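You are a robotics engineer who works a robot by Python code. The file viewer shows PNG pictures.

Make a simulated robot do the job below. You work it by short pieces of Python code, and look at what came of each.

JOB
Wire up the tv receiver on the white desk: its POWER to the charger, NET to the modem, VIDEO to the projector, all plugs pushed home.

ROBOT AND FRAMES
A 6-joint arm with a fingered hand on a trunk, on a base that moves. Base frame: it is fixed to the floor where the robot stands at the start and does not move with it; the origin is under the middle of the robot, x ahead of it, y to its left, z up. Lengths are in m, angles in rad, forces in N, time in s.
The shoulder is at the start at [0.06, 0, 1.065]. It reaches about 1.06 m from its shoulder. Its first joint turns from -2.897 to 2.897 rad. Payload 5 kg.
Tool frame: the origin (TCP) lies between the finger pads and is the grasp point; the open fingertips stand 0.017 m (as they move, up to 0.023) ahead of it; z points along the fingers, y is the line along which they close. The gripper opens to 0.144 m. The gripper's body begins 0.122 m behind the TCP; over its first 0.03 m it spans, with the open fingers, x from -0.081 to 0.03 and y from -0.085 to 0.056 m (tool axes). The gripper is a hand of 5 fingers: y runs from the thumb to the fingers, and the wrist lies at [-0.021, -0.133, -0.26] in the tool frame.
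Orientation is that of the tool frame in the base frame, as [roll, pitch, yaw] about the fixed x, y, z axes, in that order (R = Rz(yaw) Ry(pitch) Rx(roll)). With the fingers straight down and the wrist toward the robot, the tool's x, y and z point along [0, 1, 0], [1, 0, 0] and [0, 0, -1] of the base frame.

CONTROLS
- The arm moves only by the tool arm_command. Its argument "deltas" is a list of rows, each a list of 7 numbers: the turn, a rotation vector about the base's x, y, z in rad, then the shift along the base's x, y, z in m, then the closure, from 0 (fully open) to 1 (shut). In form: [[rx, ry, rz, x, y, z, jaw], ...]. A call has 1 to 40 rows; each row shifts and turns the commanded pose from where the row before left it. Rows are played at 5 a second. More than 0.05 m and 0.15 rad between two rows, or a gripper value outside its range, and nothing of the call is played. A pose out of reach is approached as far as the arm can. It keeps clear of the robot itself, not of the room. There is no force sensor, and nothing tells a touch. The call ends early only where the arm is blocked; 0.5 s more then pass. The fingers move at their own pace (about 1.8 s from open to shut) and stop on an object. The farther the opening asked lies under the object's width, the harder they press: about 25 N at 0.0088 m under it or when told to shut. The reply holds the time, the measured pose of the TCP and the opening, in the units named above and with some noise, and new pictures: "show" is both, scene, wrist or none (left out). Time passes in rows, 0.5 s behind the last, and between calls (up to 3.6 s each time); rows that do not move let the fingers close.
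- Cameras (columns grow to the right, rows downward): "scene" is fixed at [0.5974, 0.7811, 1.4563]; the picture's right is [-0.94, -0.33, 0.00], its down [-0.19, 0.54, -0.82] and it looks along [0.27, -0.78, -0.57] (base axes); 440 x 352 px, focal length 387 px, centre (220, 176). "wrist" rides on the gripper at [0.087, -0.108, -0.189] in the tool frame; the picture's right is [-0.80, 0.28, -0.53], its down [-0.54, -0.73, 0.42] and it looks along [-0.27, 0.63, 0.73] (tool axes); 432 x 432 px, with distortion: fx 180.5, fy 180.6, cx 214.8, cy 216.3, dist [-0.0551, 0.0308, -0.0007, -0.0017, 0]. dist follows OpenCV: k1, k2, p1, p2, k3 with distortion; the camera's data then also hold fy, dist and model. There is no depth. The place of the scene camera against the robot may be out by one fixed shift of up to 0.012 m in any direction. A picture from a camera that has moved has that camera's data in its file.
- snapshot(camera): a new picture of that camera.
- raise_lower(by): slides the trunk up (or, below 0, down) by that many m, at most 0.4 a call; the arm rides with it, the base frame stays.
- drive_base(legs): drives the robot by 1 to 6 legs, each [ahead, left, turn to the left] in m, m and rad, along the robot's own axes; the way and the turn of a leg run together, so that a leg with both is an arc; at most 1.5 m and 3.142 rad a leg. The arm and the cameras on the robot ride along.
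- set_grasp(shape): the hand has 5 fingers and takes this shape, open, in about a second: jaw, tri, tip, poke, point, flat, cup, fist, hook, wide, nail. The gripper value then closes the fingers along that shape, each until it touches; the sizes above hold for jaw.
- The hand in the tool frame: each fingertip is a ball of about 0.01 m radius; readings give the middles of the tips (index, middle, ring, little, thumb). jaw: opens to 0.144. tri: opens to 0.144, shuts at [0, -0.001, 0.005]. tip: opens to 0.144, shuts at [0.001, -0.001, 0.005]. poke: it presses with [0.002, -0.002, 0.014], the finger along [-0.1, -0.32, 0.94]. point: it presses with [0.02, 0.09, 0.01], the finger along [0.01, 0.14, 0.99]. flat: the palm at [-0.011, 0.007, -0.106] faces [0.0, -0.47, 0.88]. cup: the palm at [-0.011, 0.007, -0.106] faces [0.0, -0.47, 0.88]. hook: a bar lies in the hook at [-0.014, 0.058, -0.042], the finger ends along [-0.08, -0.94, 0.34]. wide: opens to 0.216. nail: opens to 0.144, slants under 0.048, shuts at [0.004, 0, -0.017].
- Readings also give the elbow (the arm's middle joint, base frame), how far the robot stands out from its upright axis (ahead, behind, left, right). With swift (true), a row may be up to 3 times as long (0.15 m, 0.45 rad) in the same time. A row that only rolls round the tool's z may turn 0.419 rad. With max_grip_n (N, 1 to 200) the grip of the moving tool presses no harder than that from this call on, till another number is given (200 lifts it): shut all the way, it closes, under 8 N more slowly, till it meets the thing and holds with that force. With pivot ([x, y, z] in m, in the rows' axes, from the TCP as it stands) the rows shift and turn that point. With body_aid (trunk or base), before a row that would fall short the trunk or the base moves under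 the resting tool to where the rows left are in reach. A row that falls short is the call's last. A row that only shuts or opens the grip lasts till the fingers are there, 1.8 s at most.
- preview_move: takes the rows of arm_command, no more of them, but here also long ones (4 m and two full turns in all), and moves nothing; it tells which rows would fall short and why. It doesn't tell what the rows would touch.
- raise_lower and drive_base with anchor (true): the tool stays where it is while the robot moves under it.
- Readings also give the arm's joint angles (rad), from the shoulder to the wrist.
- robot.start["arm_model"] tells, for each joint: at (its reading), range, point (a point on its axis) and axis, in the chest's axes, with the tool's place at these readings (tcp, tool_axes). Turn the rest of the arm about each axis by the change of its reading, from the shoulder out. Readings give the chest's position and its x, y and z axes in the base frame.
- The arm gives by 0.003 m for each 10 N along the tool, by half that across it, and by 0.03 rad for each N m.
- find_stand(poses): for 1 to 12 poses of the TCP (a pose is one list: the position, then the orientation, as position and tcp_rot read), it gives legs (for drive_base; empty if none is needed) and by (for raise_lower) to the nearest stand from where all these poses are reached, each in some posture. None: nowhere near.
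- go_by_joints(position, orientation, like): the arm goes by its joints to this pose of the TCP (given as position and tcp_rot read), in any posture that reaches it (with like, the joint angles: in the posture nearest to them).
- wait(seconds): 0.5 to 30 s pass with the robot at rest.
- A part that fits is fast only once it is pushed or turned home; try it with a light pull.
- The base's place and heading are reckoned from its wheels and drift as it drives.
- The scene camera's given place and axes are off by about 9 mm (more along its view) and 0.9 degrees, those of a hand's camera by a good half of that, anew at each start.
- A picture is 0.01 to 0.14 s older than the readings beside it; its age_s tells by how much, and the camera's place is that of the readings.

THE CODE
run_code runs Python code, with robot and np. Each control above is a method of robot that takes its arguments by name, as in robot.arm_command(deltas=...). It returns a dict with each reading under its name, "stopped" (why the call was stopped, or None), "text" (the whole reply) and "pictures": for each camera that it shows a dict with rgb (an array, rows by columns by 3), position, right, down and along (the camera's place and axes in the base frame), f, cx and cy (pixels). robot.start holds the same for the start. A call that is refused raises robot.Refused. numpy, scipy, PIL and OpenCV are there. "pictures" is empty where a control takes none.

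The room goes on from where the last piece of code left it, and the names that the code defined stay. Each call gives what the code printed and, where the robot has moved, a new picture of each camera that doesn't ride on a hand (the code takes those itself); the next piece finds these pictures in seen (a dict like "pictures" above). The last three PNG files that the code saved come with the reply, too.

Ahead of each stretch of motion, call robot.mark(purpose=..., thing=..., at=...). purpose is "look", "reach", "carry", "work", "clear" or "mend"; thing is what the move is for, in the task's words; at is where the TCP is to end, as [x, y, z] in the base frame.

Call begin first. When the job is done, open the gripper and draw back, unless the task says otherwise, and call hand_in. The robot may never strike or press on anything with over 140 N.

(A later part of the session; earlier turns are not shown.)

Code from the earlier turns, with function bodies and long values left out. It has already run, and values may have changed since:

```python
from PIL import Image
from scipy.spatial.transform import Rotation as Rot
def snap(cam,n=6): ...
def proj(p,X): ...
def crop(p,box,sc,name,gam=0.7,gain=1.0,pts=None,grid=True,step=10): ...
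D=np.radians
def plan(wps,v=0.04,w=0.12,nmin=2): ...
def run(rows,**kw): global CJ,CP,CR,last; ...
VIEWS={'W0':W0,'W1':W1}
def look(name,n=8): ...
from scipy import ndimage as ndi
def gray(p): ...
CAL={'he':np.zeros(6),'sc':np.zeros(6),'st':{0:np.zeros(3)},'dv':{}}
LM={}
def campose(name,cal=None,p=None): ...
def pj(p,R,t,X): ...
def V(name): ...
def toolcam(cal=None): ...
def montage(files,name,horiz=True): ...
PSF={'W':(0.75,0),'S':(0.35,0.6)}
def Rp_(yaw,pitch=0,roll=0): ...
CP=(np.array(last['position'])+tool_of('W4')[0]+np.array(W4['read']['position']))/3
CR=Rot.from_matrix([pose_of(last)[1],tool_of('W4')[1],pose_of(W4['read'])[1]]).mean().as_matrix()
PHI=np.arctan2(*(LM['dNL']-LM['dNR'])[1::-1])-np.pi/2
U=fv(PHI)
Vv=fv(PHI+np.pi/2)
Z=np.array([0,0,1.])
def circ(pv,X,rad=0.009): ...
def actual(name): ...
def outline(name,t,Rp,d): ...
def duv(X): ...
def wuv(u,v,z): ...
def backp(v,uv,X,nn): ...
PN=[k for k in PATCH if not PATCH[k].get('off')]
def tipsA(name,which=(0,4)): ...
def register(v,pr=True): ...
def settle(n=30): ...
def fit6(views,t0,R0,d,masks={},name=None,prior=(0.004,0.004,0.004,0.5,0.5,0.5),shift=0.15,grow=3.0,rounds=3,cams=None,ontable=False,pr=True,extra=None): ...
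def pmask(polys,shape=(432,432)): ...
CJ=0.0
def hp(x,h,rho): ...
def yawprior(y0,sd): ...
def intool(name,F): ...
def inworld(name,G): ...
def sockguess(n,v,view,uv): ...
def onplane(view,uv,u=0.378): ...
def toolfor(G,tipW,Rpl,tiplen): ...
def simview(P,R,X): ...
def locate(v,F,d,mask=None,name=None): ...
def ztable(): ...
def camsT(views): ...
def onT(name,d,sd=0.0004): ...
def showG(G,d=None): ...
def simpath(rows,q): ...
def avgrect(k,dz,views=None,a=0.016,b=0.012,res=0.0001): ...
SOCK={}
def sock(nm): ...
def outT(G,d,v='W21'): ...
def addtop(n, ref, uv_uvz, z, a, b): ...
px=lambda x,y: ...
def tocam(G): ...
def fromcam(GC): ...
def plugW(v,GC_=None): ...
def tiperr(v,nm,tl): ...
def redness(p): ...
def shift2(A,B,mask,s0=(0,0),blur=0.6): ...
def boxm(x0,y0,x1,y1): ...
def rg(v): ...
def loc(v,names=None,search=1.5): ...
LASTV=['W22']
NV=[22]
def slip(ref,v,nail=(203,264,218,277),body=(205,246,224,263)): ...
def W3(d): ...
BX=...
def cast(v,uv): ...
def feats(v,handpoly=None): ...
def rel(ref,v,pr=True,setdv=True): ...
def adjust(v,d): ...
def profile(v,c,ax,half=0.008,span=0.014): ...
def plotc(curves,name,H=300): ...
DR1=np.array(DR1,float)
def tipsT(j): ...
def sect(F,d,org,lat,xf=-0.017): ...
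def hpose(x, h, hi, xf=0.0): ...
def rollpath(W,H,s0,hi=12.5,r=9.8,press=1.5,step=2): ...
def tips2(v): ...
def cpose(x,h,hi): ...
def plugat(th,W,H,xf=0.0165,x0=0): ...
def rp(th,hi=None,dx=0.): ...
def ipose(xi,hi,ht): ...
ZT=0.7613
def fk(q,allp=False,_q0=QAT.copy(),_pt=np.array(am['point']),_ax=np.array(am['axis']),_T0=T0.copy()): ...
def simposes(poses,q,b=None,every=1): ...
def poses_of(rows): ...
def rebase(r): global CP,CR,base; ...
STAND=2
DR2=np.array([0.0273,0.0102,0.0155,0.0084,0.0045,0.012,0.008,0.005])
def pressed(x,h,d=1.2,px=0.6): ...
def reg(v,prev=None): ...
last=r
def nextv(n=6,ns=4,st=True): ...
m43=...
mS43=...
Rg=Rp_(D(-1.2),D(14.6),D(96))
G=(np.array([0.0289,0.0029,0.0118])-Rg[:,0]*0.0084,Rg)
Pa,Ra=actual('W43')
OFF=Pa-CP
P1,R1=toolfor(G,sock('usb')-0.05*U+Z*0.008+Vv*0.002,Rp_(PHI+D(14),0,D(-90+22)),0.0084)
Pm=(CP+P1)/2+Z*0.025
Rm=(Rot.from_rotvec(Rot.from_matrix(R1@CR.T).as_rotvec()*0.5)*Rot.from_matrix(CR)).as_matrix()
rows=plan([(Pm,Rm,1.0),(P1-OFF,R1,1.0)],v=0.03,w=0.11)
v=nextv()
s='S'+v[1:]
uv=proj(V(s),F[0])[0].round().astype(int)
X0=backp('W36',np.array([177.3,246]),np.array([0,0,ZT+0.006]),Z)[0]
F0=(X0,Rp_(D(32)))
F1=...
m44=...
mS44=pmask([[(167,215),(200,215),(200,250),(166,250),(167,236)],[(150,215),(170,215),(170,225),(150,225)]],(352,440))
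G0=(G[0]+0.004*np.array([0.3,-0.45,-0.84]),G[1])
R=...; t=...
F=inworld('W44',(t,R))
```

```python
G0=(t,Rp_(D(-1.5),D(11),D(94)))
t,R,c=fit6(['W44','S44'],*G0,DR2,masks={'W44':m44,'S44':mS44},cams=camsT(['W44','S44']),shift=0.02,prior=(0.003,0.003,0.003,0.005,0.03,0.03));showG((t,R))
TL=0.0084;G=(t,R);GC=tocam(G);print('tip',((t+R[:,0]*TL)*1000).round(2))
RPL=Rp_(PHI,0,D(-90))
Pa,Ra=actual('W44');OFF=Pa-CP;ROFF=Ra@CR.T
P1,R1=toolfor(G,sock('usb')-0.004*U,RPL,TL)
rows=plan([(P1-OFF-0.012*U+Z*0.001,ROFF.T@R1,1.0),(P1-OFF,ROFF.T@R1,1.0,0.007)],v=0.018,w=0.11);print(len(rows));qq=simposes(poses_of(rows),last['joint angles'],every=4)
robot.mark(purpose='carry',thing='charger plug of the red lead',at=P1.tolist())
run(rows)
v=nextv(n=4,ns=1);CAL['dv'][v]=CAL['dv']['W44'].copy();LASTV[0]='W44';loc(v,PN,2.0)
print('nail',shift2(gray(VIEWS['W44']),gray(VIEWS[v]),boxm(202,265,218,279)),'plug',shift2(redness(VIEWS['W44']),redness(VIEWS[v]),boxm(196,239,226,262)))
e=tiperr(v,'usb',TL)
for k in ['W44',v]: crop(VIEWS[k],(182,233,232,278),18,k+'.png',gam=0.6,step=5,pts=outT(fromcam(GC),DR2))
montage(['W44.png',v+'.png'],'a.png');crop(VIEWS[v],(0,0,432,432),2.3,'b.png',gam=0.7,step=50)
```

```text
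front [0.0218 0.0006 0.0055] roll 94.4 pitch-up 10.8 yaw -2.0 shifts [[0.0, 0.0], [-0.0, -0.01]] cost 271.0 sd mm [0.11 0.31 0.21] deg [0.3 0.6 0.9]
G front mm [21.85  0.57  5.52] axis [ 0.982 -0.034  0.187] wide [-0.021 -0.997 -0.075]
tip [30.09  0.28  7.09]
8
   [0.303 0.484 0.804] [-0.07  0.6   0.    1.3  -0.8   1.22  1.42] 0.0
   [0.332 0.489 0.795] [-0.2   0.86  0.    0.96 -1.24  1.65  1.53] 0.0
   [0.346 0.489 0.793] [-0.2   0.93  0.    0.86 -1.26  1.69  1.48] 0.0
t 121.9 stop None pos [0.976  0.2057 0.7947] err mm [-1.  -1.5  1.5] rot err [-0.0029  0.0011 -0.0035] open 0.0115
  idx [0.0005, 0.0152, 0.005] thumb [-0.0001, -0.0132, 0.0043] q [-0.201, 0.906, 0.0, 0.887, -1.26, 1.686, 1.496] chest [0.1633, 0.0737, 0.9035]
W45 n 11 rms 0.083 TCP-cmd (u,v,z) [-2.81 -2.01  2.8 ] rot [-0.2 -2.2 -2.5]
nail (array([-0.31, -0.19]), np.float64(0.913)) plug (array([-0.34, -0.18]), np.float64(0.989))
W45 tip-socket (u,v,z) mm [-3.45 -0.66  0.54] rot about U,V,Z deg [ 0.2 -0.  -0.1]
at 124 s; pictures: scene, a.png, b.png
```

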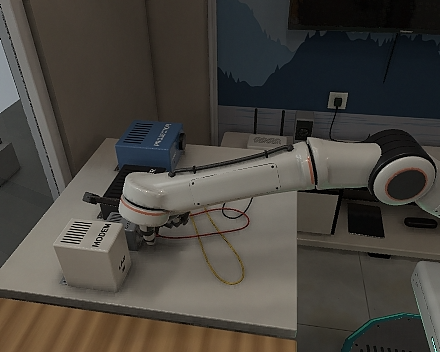

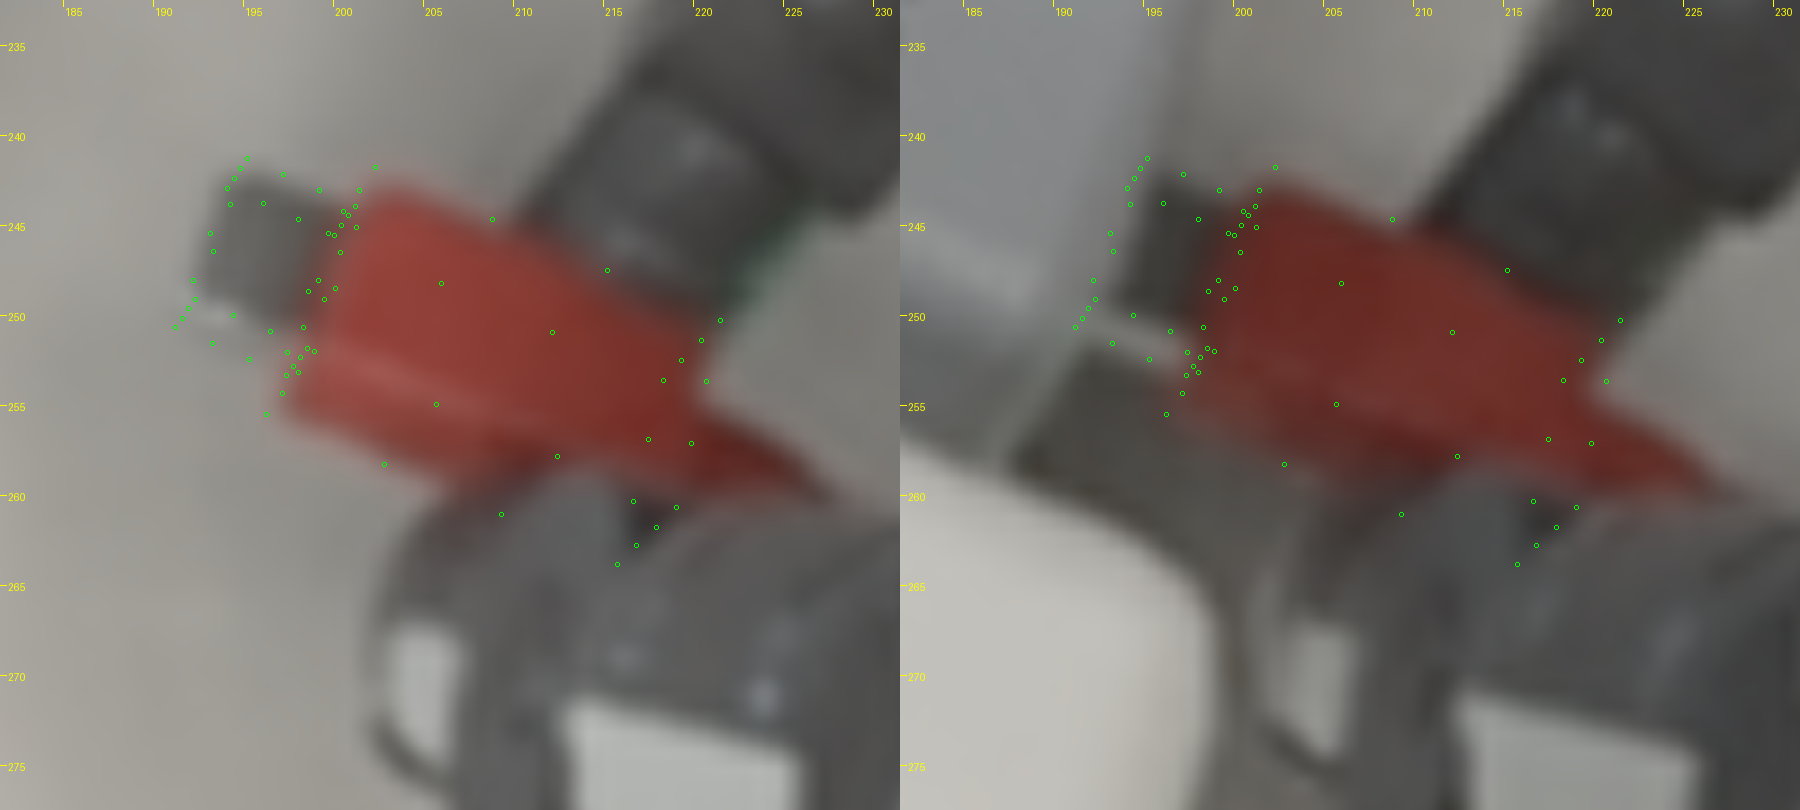

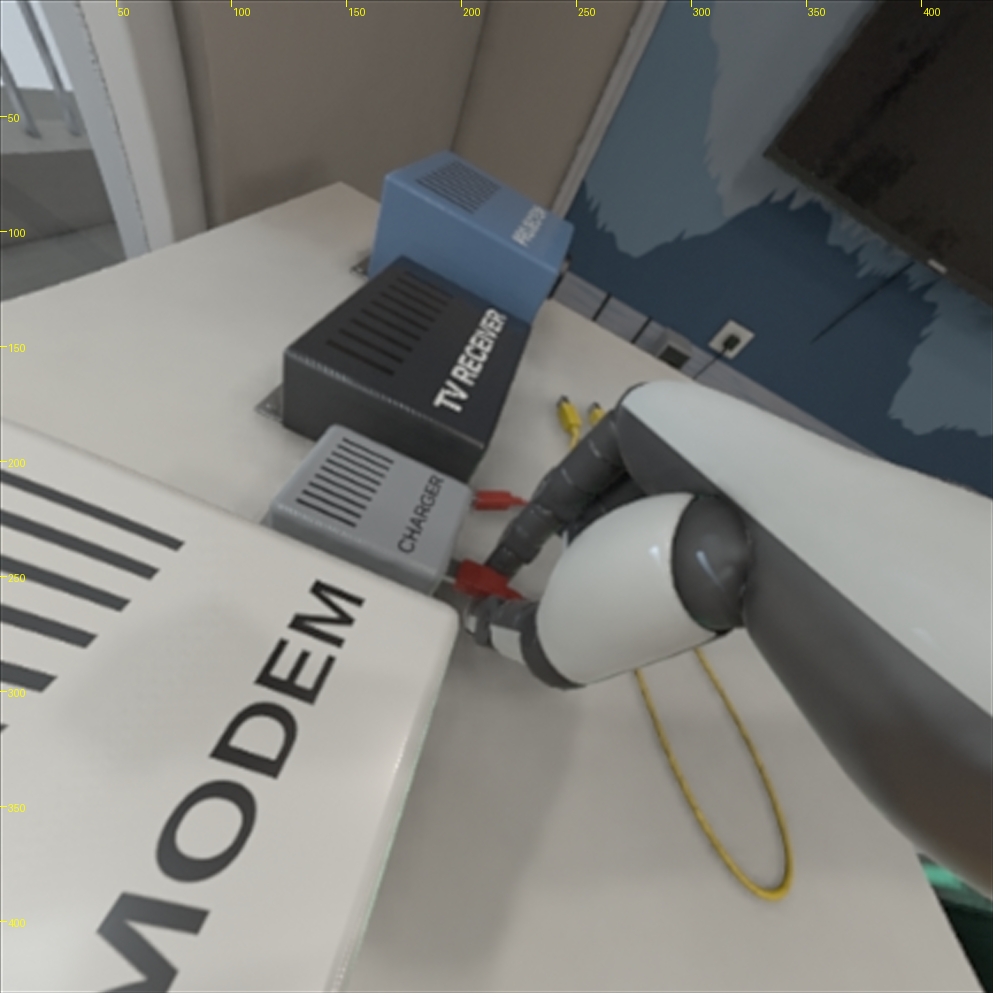

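```python
names=['plan','run','go','rows_to','rows_pose','nextv','reg','rel','actual','tiperr','adjust','plugW','tocam','fromcam','slip','shift2','toolfor','sock','crop','montage','boxm']
crop(VIEWS['W45'],(0,0,432,432),2,'a.png',step=50)
crop(VIEWS['W45'],(170,200,280,310),8,'b.png')
print(list(VIEWS.keys())[-10:])
```

```text
['S42', 'Wx', 'Wy', 'Wz', 'W43', 'S43', 'W44', 'S44', 'W45', 'S45']
at 124 s; pictures: a.png, b.png
```

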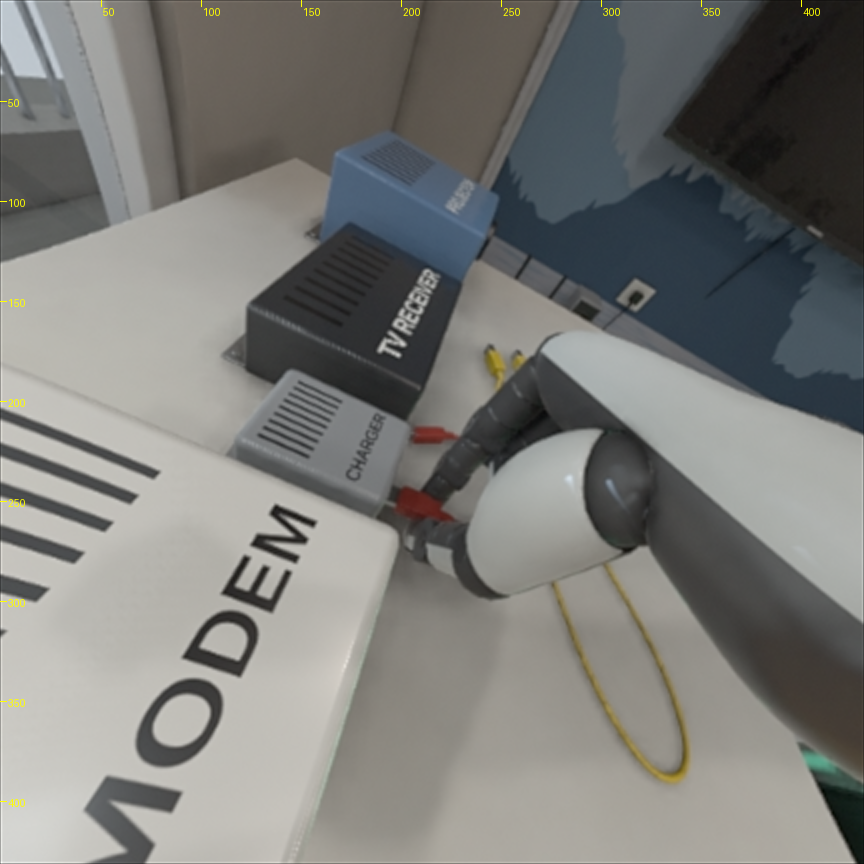

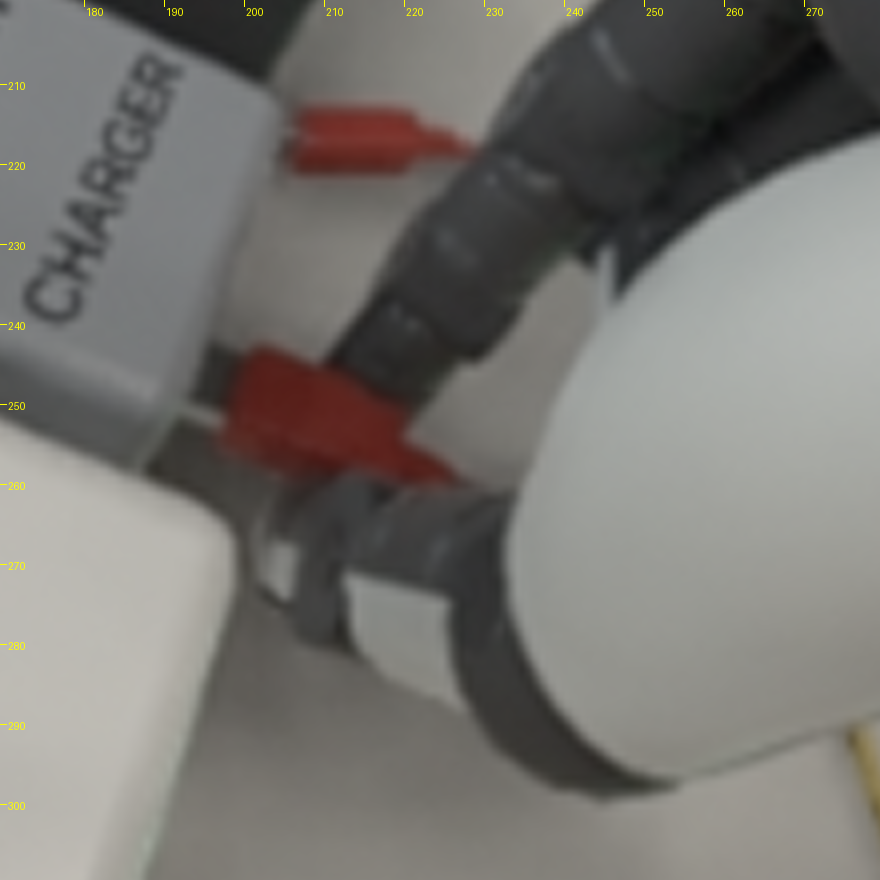

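```python
PB=boxm(194,239,226,258);NB=boxm(200,264,226,286)
def step(d,n=2,ref='W45',nm='usb',ns=0,nw=3,gref='W44',**kw):
    d=W3(np.array(d)/1000)
    run([[0,0,0,*(d/n),CJ]]*n,**kw)
    v=nextv(nw,ns);rel(ref,v);tiperr(v,nm,TL)
    a=shift2(redness(VIEWS[gref]),redness(VIEWS[v]),PB);b=shift2(gray(VIEWS[gref]),gray(VIEWS[v]),NB);print('plug px',a,'thumb px',b)
    return v
robot.mark(purpose='work',thing='red USB plug into the charger',at=(CP+0.012*U).tolist())
v=step([2.0,0.6,-0.5])
crop(VIEWS[v],(170,210,260,300),9,'b.png')
```

```text
t 124.7 stop None pos [0.9778 0.2057 0.7957] err mm [-1.  -2.5  3. ] rot err [-0.0014 -0.0017 -0.0023] open 0.0109
  idx [0.0006, 0.0141, 0.0045] thumb [0.0013, -0.0153, 0.0039] q [-0.201, 0.915, 0.0, 0.871, -1.262, 1.689, 1.491] chest [0.1632, 0.0737, 0.9035]
W45 -> W46 n 134 near 70 chi 0.80 dTCP [ 2.49  0.58 -0.2 ] drot [0.1 0.  0.4] sd [0.01 0.   0.01]
W46 tip-socket (u,v,z) mm [-0.96 -0.07  0.34] rot about U,V,Z deg [ 0.2 -0.  -0.1]
plug px (array([-0.53, -0.35]), np.float64(0.986)) thumb px (array([ 0.2 , -0.08]), np.float64(0.704))
at 125 s; pictures: scene, b.png
```

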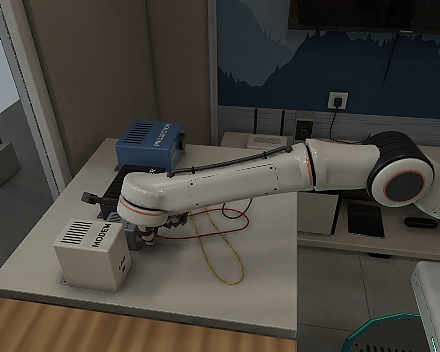

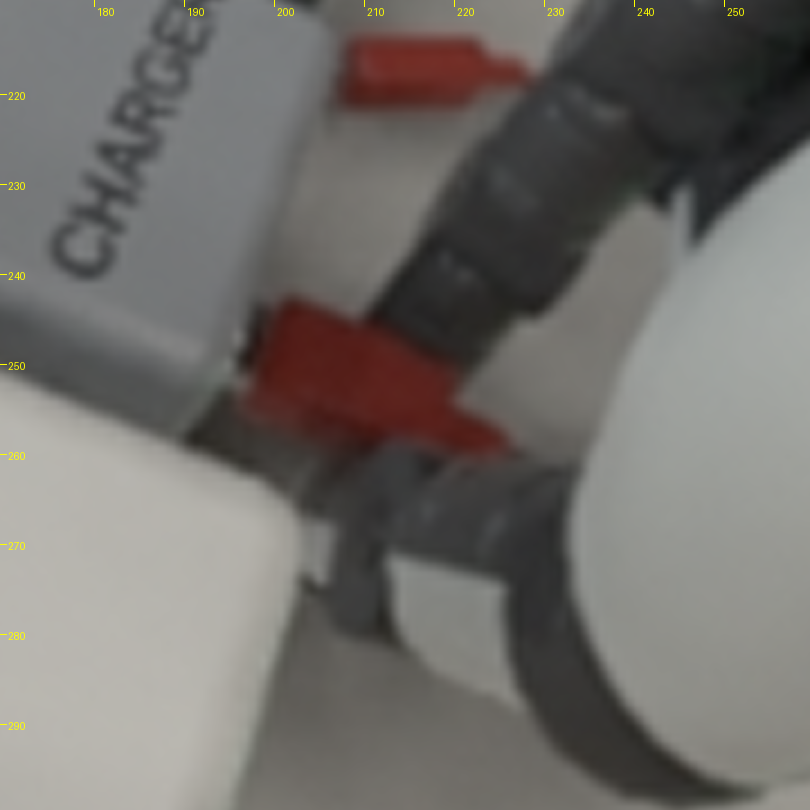

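```python
v=step([1.2,0.0,-0.25])
crop(VIEWS[v],(170,210,260,300),9,'b.png')
```

```text
t 125.6 stop None pos [0.9781 0.2066 0.7953] err mm [-1.9 -1.8  2.8] rot err [-0.0014 -0.0017 -0.0033] open 0.0109
  idx [0.0006, 0.0141, 0.0045] thumb [0.0, -0.0147, 0.0028] q [-0.201, 0.918, 0.0, 0.866, -1.262, 1.693, 1.487] chest [0.1631, 0.0737, 0.9035]
W45 -> W47 n 136 near 70 chi 0.96 dTCP [ 3.16  0.29 -0.  ] drot [0.3 0.4 0.1] sd [0.01 0.01 0.02]
W47 tip-socket (u,v,z) mm [-0.29 -0.37  0.53] rot about U,V,Z deg [ 0.2 -0.  -0.1]
plug px (array([-0.16, -0.22]), np.float64(0.99)) thumb px (array([ 0.36, -0.02]), np.float64(0.652))
at 126 s; pictures: scene, b.png
```

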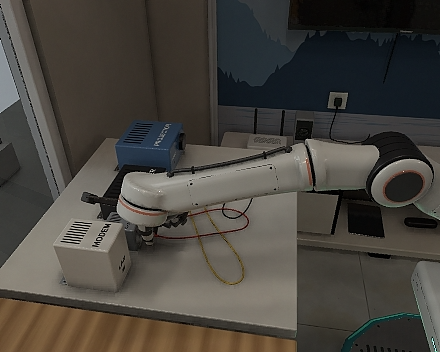

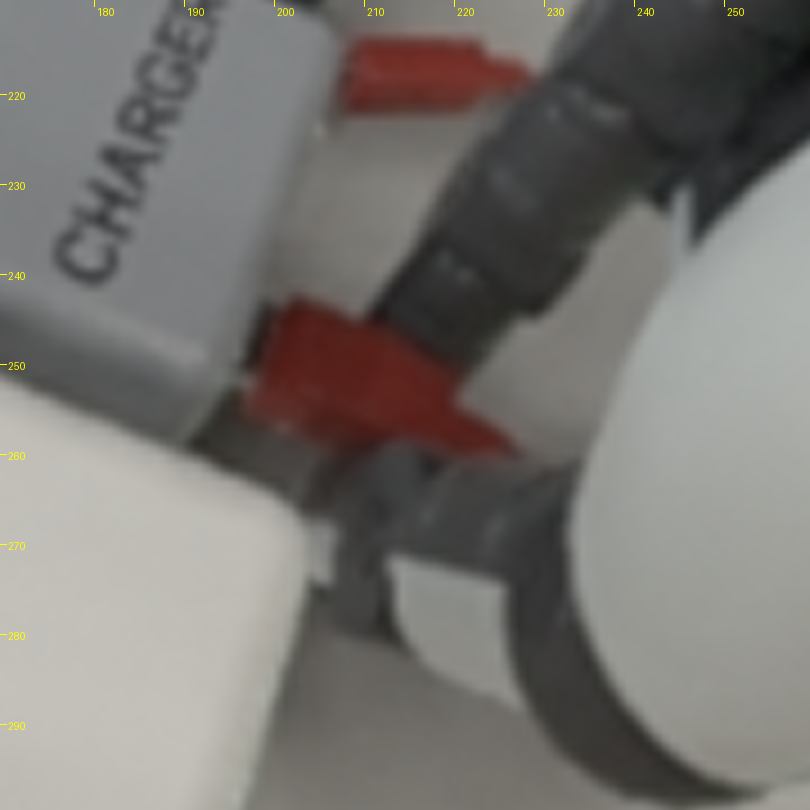

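```python
v=step([-1.3,0.35,-0.6])
crop(VIEWS[v],(170,210,260,300),9,'b.png')
```

```text
t 126.4 stop None pos [0.9769 0.2073 0.7948] err mm [-1.8 -1.2  2.9] rot err [-0.0011 -0.0037 -0.0023] open 0.011
  idx [0.0006, 0.0141, 0.0045] thumb [0.0008, -0.0146, 0.0034] q [-0.202, 0.911, 0.0, 0.881, -1.26, 1.684, 1.497] chest [0.1632, 0.0737, 0.9035]
W45 -> W48 n 136 near 70 chi 0.81 dTCP [ 1.72  0.8  -0.98] drot [ 0.1 -1.1  0.3] sd [0.01 0.   0.01]
W48 tip-socket (u,v,z) mm [-1.73  0.15 -0.4 ] rot about U,V,Z deg [ 0.2 -0.1 -0.1]
plug px (array([-0.24, -0.53]), np.float64(0.991)) thumb px (array([ 0.09, -0.13]), np.float64(0.735))
at 126 s; pictures: scene, b.png
```

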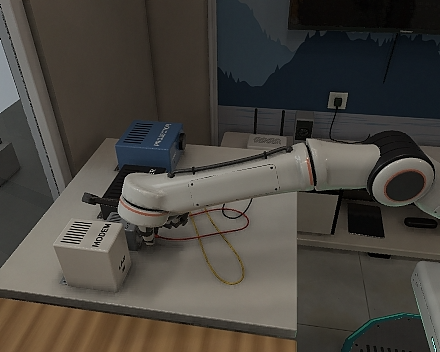

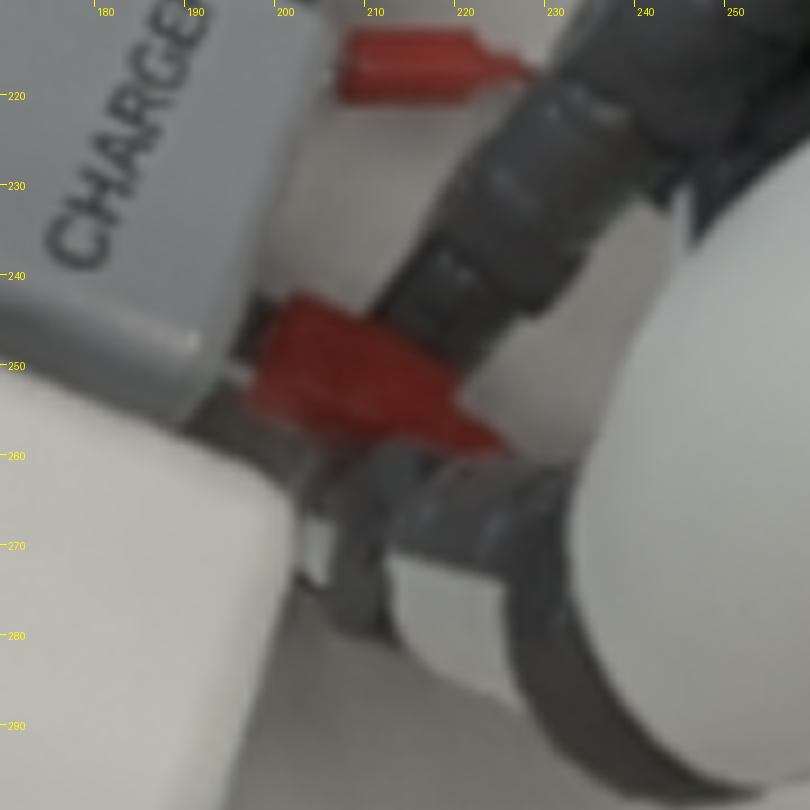

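```python
v=step([2.2,0.3,0.0])
crop(VIEWS[v],(170,210,260,300),9,'b.png')
```

```text
t 127.3 stop None pos [0.9787 0.2078 0.7939] err mm [-2.1 -1.4  2. ] rot err [-0.0014 -0.0017 -0.0033] open 0.0109
  idx [0.0015, 0.0154, 0.0047] thumb [-0.0002, -0.0154, 0.0045] q [-0.202, 0.925, 0.0, 0.857, -1.264, 1.696, 1.485] chest [0.163, 0.0736, 0.9035]
W45 -> W49 n 133 near 70 chi 0.99 dTCP [ 3.87  1.47 -0.63] drot [ 0.5  0.1 -0.8] sd [0.01 0.01 0.01]
W49 tip-socket (u,v,z) mm [ 0.41  0.78 -0.09] rot about U,V,Z deg [ 0.2 -0.  -0.2]
plug px (array([ 0.01, -0.39]), np.float64(0.989)) thumb px (array([ 0.27, -0.32]), np.float64(0.553))
at 127 s; pictures: scene, b.png
```

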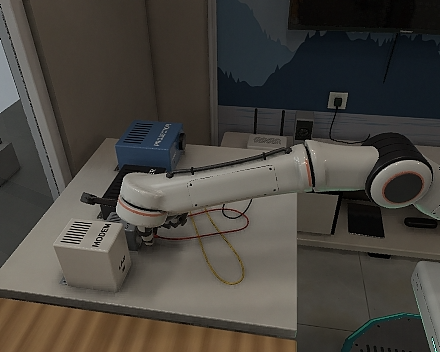

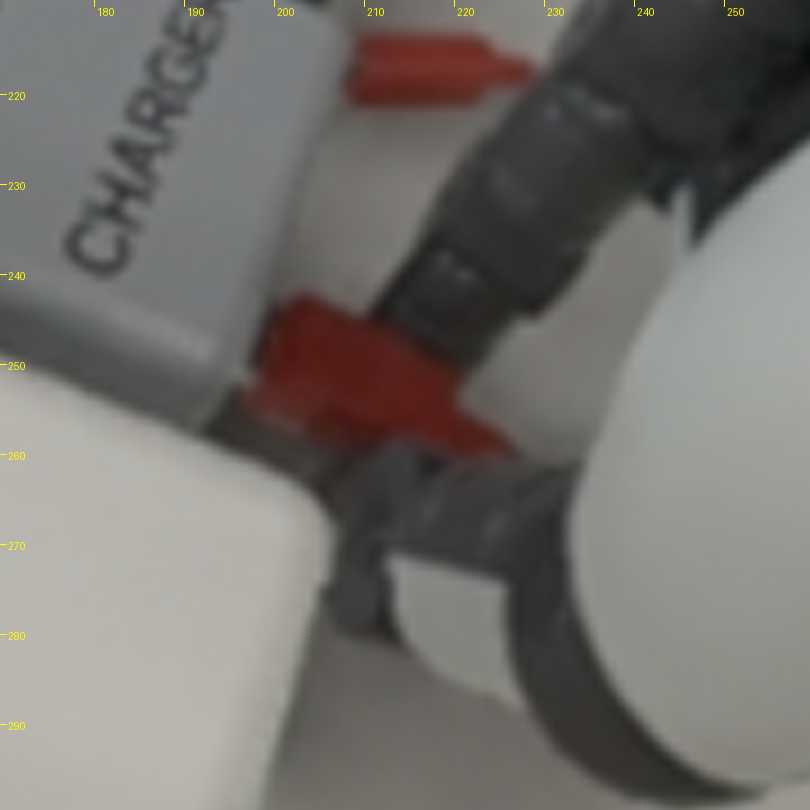

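```python
def dec(px):
    return np.linalg.solve(np.array([[-.64,.25],[-.37,-.66]]),np.array(px)).round(2)
def step(d,n=2,ref='W45',nm='usb',ns=0,nw=3,gref='W44',**kw):
    d=W3(np.array(d)/1000)
    run([[0,0,0,*(d/n),CJ]]*n,**kw)
    v=nextv(nw,ns);rel(ref,v);e=tiperr(v,nm,TL)*1000
    a=shift2(redness(VIEWS[gref]),redness(VIEWS[v]),PB);s=dec(a[0]);print('plug px',a,'in-hand x,y',s,'=> tip',(e+[s[0],-s[1],0]).round(2))
    return v
v=step([1.1,-0.1,0.0])
crop(VIEWS[v],(170,210,260,300),9,'b.png')
```

```text
t 127.9 stop None pos [0.9795 0.2081 0.7936] err mm [-2.4 -1.2  1.7] rot err [-0.0014 -0.0017 -0.0033] open 0.0109
  idx [0.0015, 0.0154, 0.0047] thumb [-0.0002, -0.0154, 0.0045] q [-0.201, 0.932, 0.0, 0.846, -1.264, 1.7, 1.482] chest [0.163, 0.0736, 0.9035]
W45 -> W50 n 131 near 70 chi 1.24 dTCP [ 5.08  1.21 -1.82] drot [ 0.9  0.8 -1.4] sd [0.01 0.01 0.02]
W50 tip-socket (u,v,z) mm [ 1.63  0.5  -1.31] rot about U,V,Z deg [ 0.2  0.  -0.2]
plug px (array([ 0.62, -0.2 ]), np.float64(0.984)) in-hand x,y [-0.7   0.69] => tip [ 0.93 -0.19 -1.31]
at 128 s; pictures: scene, b.png
```

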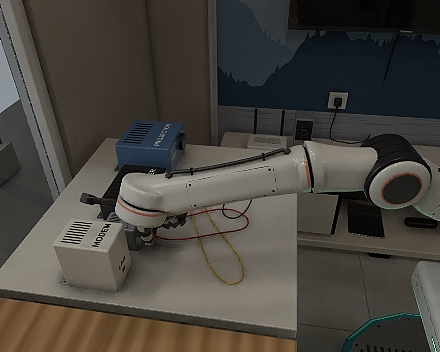

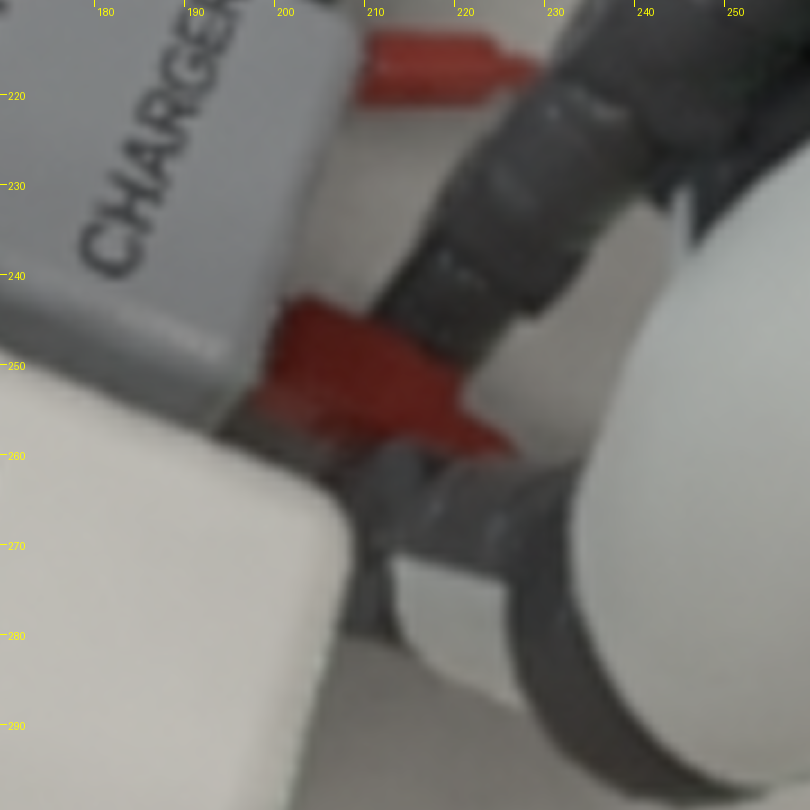

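```python
VIEWS['S50']=snap('scene',4)
t,R=plugW('W50')
uv=proj(V('S50'),np.array([sock('usb'),t,t-R[:,0]*0.03]));print(uv)
x0,y0=int(uv[0][0])-20,int(uv[0][1])-22
crop(VIEWS['S50'],(x0,y0,x0+50,y0+45),12,'a1.png',pts=uv,gam=0.6)
crop(VIEWS['S45'],(x0,y0,x0+50,y0+45),12,'a2.png',pts=uv,gam=0.6)
montage(['a1.png','a2.png'],'a.png')
fs=[]
for w in ['W46','W47','W48','W49','W50']:
    crop(VIEWS[w],(186,234,232,268),9,w+'.png',gam=0.5,grid=False);fs.append(w+'.png')
montage(fs[:3],'b1.png');montage(fs[3:],'b2.png');montage(['b1.png','b2.png'],'b.png',False)
```

```text
[[139.65192116 233.69934958]
 [142.3351676  234.53848436]
 [154.27518806 235.87345134]]
at 128 s; pictures: a.png, b.png
```

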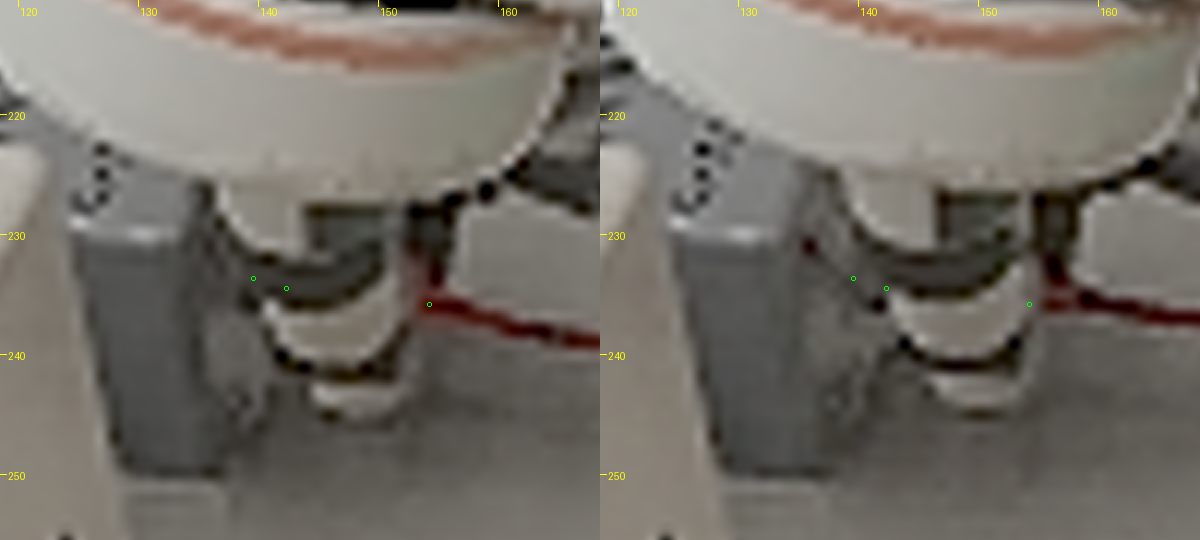

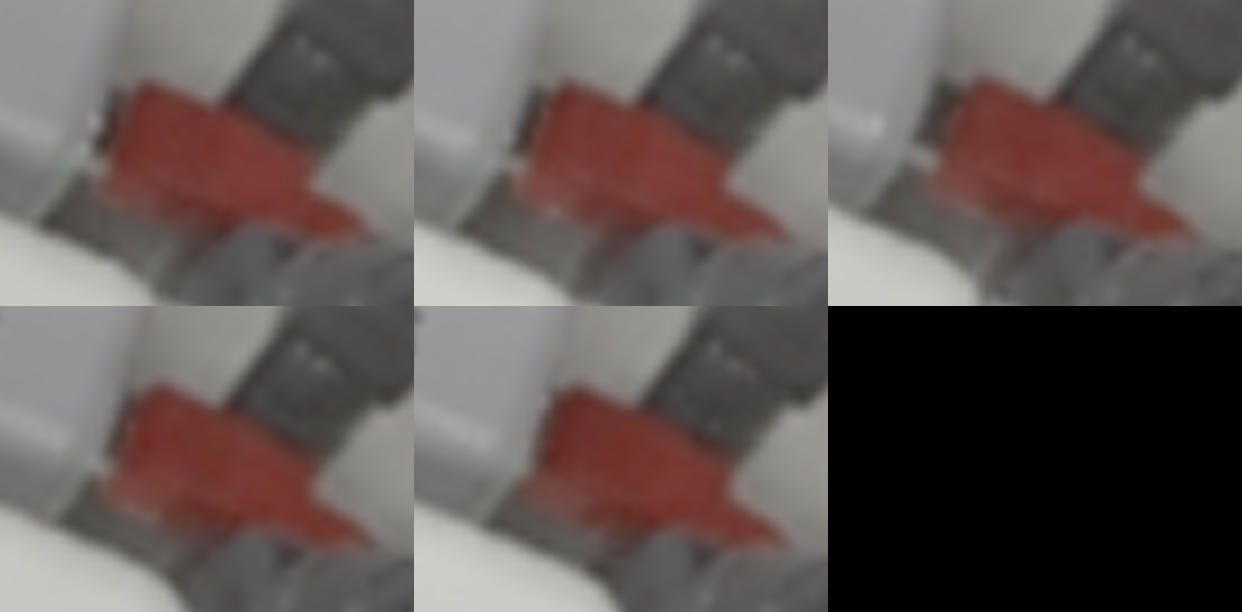

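```python
print(DR2*1000)
def topview(v,u0,u1,v0,v1,z,res=0.0002):
    uu,vv=np.meshgrid(np.arange(u0,u1,res),np.arange(v1,v0,-res));X=np.array([wuv(a,b,z) for a,b in [(0,0),(1,0),(0,1)]])
    P=X[0]+uu.reshape(-1,1)*(X[1]-X[0])+vv.reshape(-1,1)*(X[2]-X[0]);p=pj(VIEWS[v],*campose(v),P)
    I=np.array(VIEWS[v]['rgb'],float)
    return np.stack([ndi.map_coordinates(I[...,c],[p[:,1],p[:,0]],order=3).reshape(uu.shape) for c in range(3)],2),uu[0],vv[:,0]
def edges(v,vc,z,u0=0.325,u1=0.385,hw=0.003):
    I,us,vs=topview(v,u0,u1,vc-0.016,vc+0.016,z);Rd=I[...,0]-(I[...,1]+I[...,2])/2
    pr=Rd[np.abs(vs-vc)<hw].mean(0);k=np.argmax(pr);lev=np.median(pr[pr>0.6*pr[k]]);bg=pr[-10:].mean()
    i=np.where(pr>(lev+bg)/2)[0].max();uf=us[i]+0.0002*(pr[i]-(lev+bg)/2)/(pr[i]-pr[i+1])
    out=[]
    for a,b in [(0.002,0.008),(0.010,0.016)]:
        q=Rd[:,(us<uf-a)&(us>uf-b)].mean(1);lev=np.median(q[np.abs(vs-vc)<hw]);bg=q[-8:].mean();j=np.where(q>(lev+bg)/2)[0].max()
        out.append(vs[j]-0.0002*(q[j]-(lev+bg)/2)/(q[j]-q[j+1]))
    return I,(uf-0.378)*1000,((np.array(out)-vc)*1000).round(2)
ims=[]
for w in ['W45','W46','W47','W48','W49','W50']:
    I,uf,vr=edges(w,0.4859,0.7939+DR2[1]/2);print(w,'front top edge u %.2f'%uf,'right edge v',vr);ims.append(I)
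Image.fromarray((np.clip(np.vstack([np.hstack(ims[:3]),np.hstack(ims[3:])])/255,0,1)**0.55*255).astype(np.uint8)).resize((1350,480),Image.BICUBIC).save('a.png')
print(duv(campose('W50')[1]))
```

```text
[27.3 10.2 15.5  8.4  4.5 12.   8.   5. ]
W45 front top edge u -10.29 right edge v [-8.  -8.4]
W46 front top edge u -7.59 right edge v [-7.12 -7.74]
W47 front top edge u -7.50 right edge v [-7.88 -8.37]
W48 front top edge u -8.66 right edge v [-7.64 -7.6 ]
W49 front top edge u -6.98 right edge v [-7.11 -7.11]
W50 front top edge u -6.55 right edge v [-6.47 -6.67]
[0.40539931 0.60583722 0.98759169]
at 128 s; pictures: a.png
```

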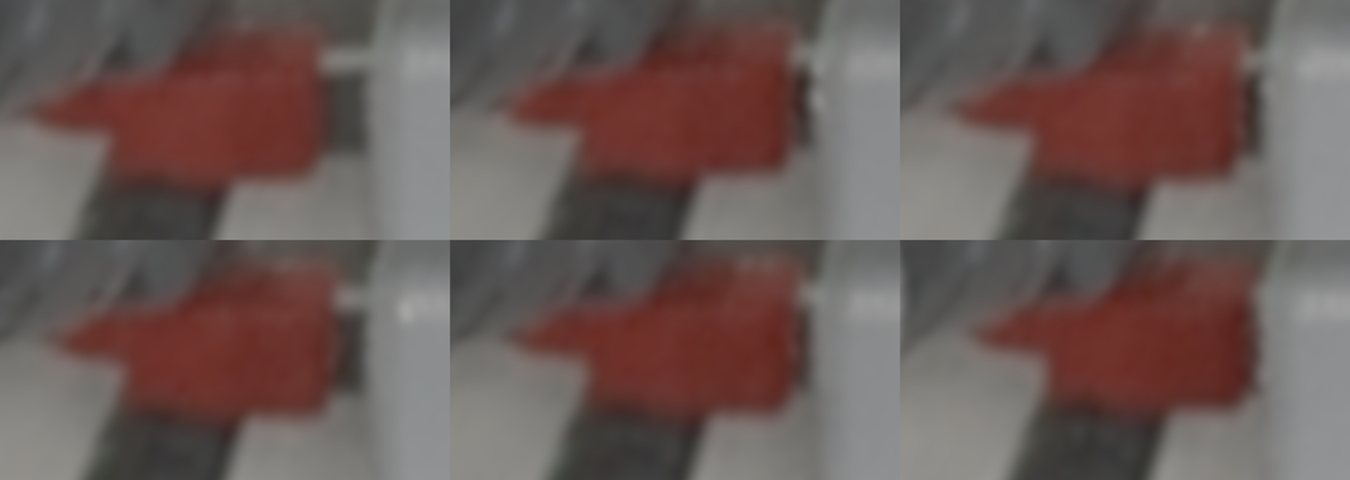

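```python
IB=boxm(215,226,232,244);TB=boxm(211,266,228,284);PF=boxm(197,240,210,252);PRr=boxm(213,246,227,259)
for w in ['W45','W46','W47','W48','W49','W50']:
    A,B=VIEWS['W44'],VIEWS[w]
    print(w,'idx',shift2(gray(A),gray(B),IB),'thumb',shift2(gray(A),gray(B),TB),'front',shift2(redness(A),redness(B),PF)[0],'rear',shift2(redness(A),redness(B),PRr)[0])
print((CR.T@np.c_[U,Vv,Z]).round(2))
t,R=plugW('W50')
for d,n in [(U,'u'),(Vv,'v'),(Z,'z')]:
    print(n,(proj(V('W50'),t+d*0.001)-proj(V('W50'),t)).round(2))
```

```text
W45 idx (array([ 0.18, -0.21]), np.float64(0.943)) thumb (array([-0.25, -0.19]), np.float64(0.988)) front [-0.7  -0.05] rear [-0.24 -0.22]
W46 idx (array([ 0.12, -0.09]), np.float64(0.941)) thumb (array([-0.27, -0.22]), np.float64(0.988)) front [-0.91 -0.15] rear [-0.38 -0.32]
W47 idx (array([ 0.23, -0.28]), np.float64(0.943)) thumb (array([-0.11, -0.17]), np.float64(0.988)) front [-0.36 -0.1 ] rear [-0.2  -0.22]
W48 idx (array([ 0.22, -0.28]), np.float64(0.947)) thumb (array([-0.33, -0.25]), np.float64(0.987)) front [-0.33 -0.59] rear [-0.35 -0.3 ]
W49 idx (array([ 0.23, -0.39]), np.float64(0.946)) thumb (array([-0.14, -0.23]), np.float64(0.987)) front [ 0.01 -0.44] rear [-0.13 -0.22]
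W50 idx (array([ 0.2 , -0.39]), np.float64(0.943)) thumb (array([-0.  , -0.22]), np.float64(0.991)) front [ 0.76 -0.23] rear [ 0.07 -0.17]
[[ 0.98 -0.02  0.19]
 [-0.03 -1.    0.07]
 [ 0.19 -0.07 -0.98]]
u [[-0.72 -0.31]]
v [[-0.22  0.66]]
z [[ 0.26 -0.35]]
at 128 s; pictures: none, as the robot has not moved
```

```python
def step(d,n=2,ref='W45',nm='usb',ns=0,nw=3,gref='W44',**kw):
    d=W3(np.array(d)/1000)
    run([[0,0,0,*(d/n),CJ]]*n,**kw)
    v=nextv(nw,ns);rel(ref,v);e=tiperr(v,nm,TL)*1000;A,B=VIEWS[gref],VIEWS[v]
    a=shift2(redness(A),redness(B),PRr)[0];s=dec(a);print('rear px',a,'thumb',shift2(gray(A),gray(B),TB)[0],'idx',shift2(gray(A),gray(B),IB)[0],'in-hand x,y',s,'=> tip',(e+[s[0],-s[1],0]).round(2))
    return v
v=step([1.5,-0.1,0.4])
crop(VIEWS[v],(170,210,260,300),9,'b.png')
```

```text
t 128.6 stop None pos [0.9798 0.2086 0.7936] err mm [-3.6 -0.9  1.3] rot err [ 0.0004 -0.0004 -0.005 ] open 0.0109
  idx [0.0015, 0.0154, 0.0047] thumb [0.0001, -0.0132, 0.0036] q [-0.201, 0.935, 0.0, 0.838, -1.265, 1.707, 1.473] chest [0.1629, 0.0736, 0.9035]
W45 -> W51 n 132 near 70 chi 1.38 dTCP [ 5.61  1.15 -1.1 ] drot [ 1.   2.4 -1.8] sd [0.01 0.01 0.02]
W51 tip-socket (u,v,z) mm [ 2.15  0.43 -0.64] rot about U,V,Z deg [ 0.2  0.1 -0.3]
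rear px [ 0.36 -0.1 ] thumb [ 0.15 -0.18] idx [ 0.22 -0.44] in-hand x,y [-0.41  0.38] => tip [ 1.74  0.05 -0.64]
at 129 s; pictures: scene, b.png
```

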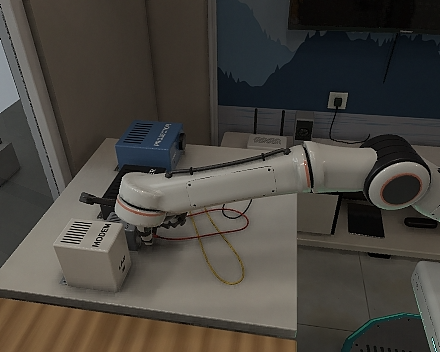

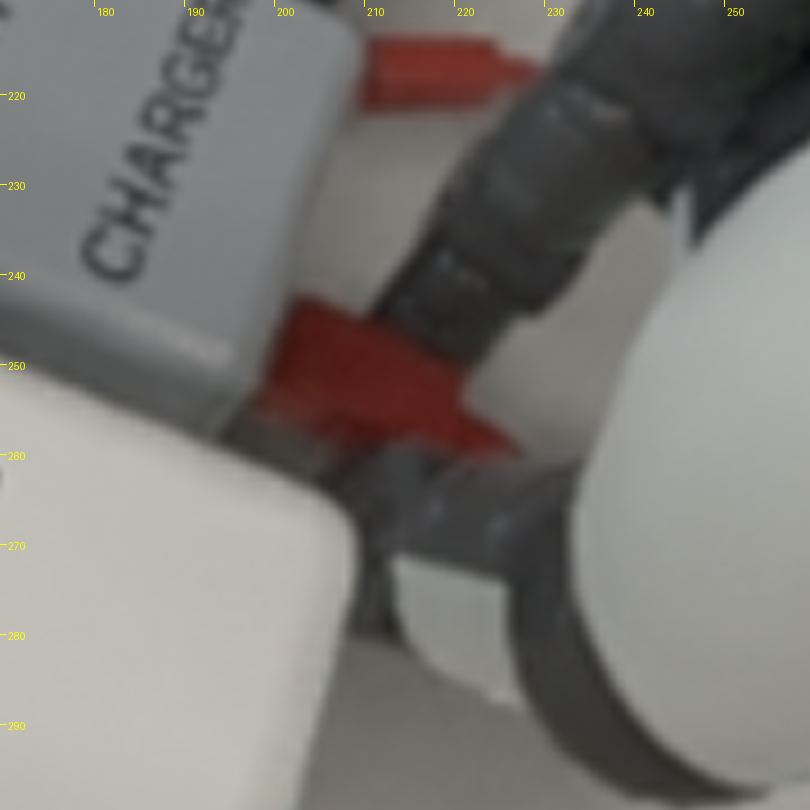

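```python
print({k:(duv(LM[v[0]])*1000).round(1).tolist() for k,v in SOCK.items()})
print(BX)
def plugview(v,G,z,x0=-0.036,x1=0.016,hw=0.016,res=0.0002):
    xx,yy=np.meshgrid(np.arange(x0,x1,res),np.arange(hw,-hw,-res))
    L=np.c_[xx.ravel(),np.full(xx.size,z),yy.ravel()]
    P=L@G[1].T+G[0];p=pj(VIEWS[v],*toolcam(),P);I=np.array(VIEWS[v]['rgb'],float)
    return np.stack([ndi.map_coordinates(I[...,c],[p[:,1],p[:,0]],order=3).reshape(xx.shape) for c in range(3)],2),xx[0],yy[:,0]
print(G[1].round(2))
ims=[]
for w in ['W42','W43','W44']:
    I,xs,ys=plugview(w,G,-0.00225);ims.append(I)
    pr=I[np.abs(ys)<0.003].mean(0).mean(1);print(w,np.c_[xs*1000,pr][175::5].round(1).T)
Image.fromarray((np.clip(np.hstack(ims)/255,0,1)**0.55*255).astype(np.uint8)).resize((1560,320),Image.BICUBIC).save('a.png')
crop(VIEWS['W44'],(180,230,240,275),14,'b.png',gam=0.6,pts=outT(G,DR2,'W44'))
```

```text
{'lan': [378.1, 595.6, 815.6], 'usb': [378.0, 486.0, 815.9], 'pow': [378.1, 390.1, 816.0], 'net': [378.0, 332.5, 815.8], 'vid': [378.1, 275.2, 816.0], 'pvid': [377.9, 163.4, 816.0]}
[(0.378, 0.49, 0.555, 0.638, 0.76, 0.8925), (0.378, 0.449, 0.457, 0.515, 0.76, 0.8324), (0.378, 0.502, 0.244, 0.419, 0.76, 0.8273), (0.378, 0.55, 0.03, 0.198, 0.76, 0.862)]
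[[ 0.98 -0.19 -0.02]
 [-0.03 -0.07 -1.  ]
 [ 0.19  0.98 -0.07]]
W42 [[ -1.   -0.    1.    2.    3.    4.    5.    6.    7.    8.    9.   10.   11.   12.   13.   14.   15. ]
 [139.6 165.2 193.6 224.4 244.6 239.3 215.  169.4 134.  133.5 139.7 139.9 140.2 141.  141.7 142.5 143.2]]
W43 [[ -1.   -0.    1.    2.    3.    4.    5.    6.    7.    8.    9.   10.   11.   12.   13.   14.   15. ]
 [ 81.3 112.1 143.  164.9 188.8 214.1 232.5 227.3 200.4 165.  138.8 135.4 138.8 139.6 139.5 140.  140.9]]
W44 [[ -1.   -0.    1.    2.    3.    4.    5.    6.    7.    8.    9.   10.   11.   12.   13.   14.   15. ]
 [ 52.5  48.1  41.1  40.2  43.8  46.9  50.5  54.5  55.5  58.6  74.4  98.1 109.7 111.9 112.7 114.  114.9]]
at 129 s; pictures: a.png, b.png
```

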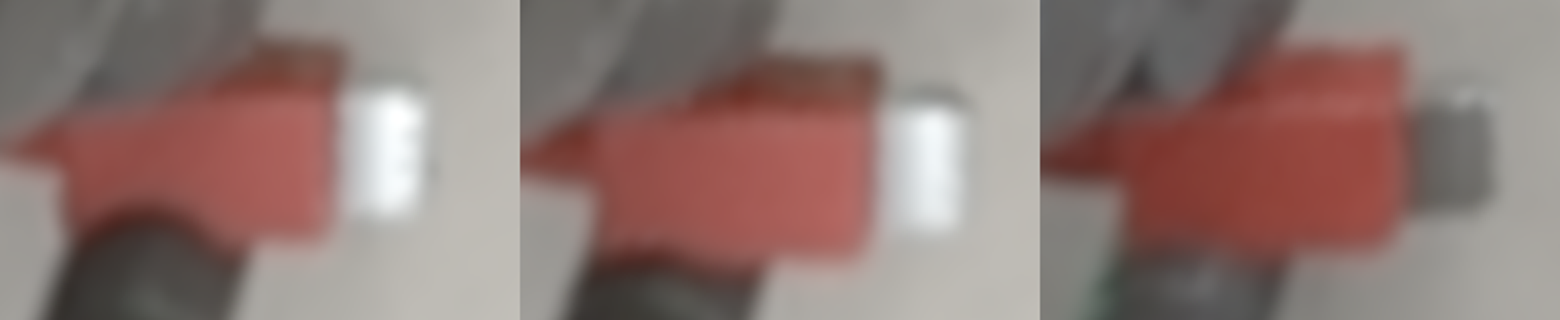

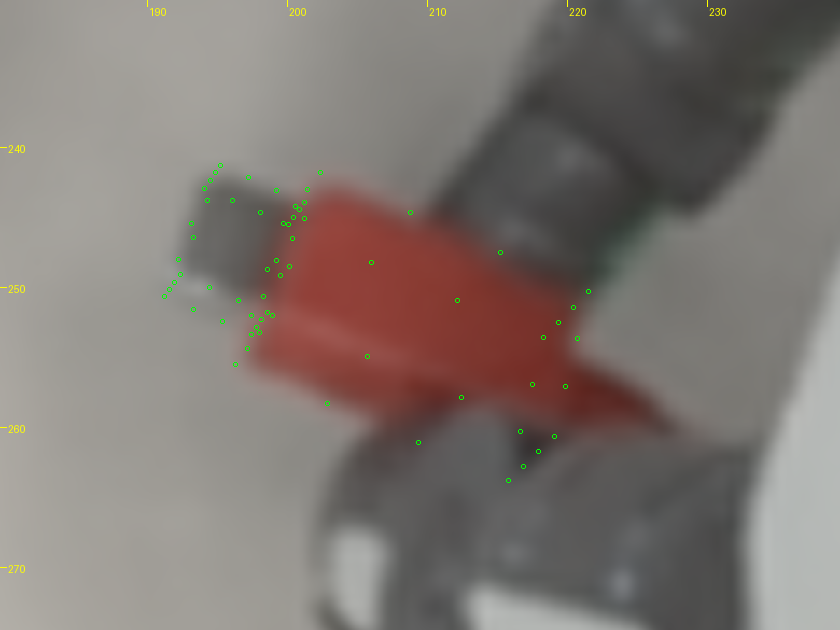

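```python
TL=0.0092
v=step([2.0,0,0.2],n=3,max_grip_n=15)
crop(VIEWS[v],(170,210,260,300),9,'b.png')
```

```text
t 129.4 stop None pos [0.9808 0.2093 0.7945] err mm [-4.5 -0.5  2. ] rot err [ 0.0004 -0.0004 -0.005 ] open 0.0103
  idx [0.0011, 0.0148, 0.0051] thumb [-0.0006, -0.0128, 0.0031] q [-0.201, 0.939, 0.0, 0.833, -1.265, 1.71, 1.47] chest [0.1629, 0.0736, 0.9035]
W45 -> W52 n 133 near 70 chi 1.34 dTCP [ 6.15  0.99 -1.02] drot [ 1.2  3.1 -1.7] sd [0.01 0.01 0.02]
W52 tip-socket (u,v,z) mm [ 3.49  0.27 -0.58] rot about U,V,Z deg [ 0.2  0.1 -0.2]
rear px [ 0.76 -0.69] thumb [ 0.74 -0.49] idx [ 0.1  -0.21] in-hand x,y [-0.64  1.4 ] => tip [ 2.85 -1.13 -0.58]
at 129 s; pictures: scene, b.png
```

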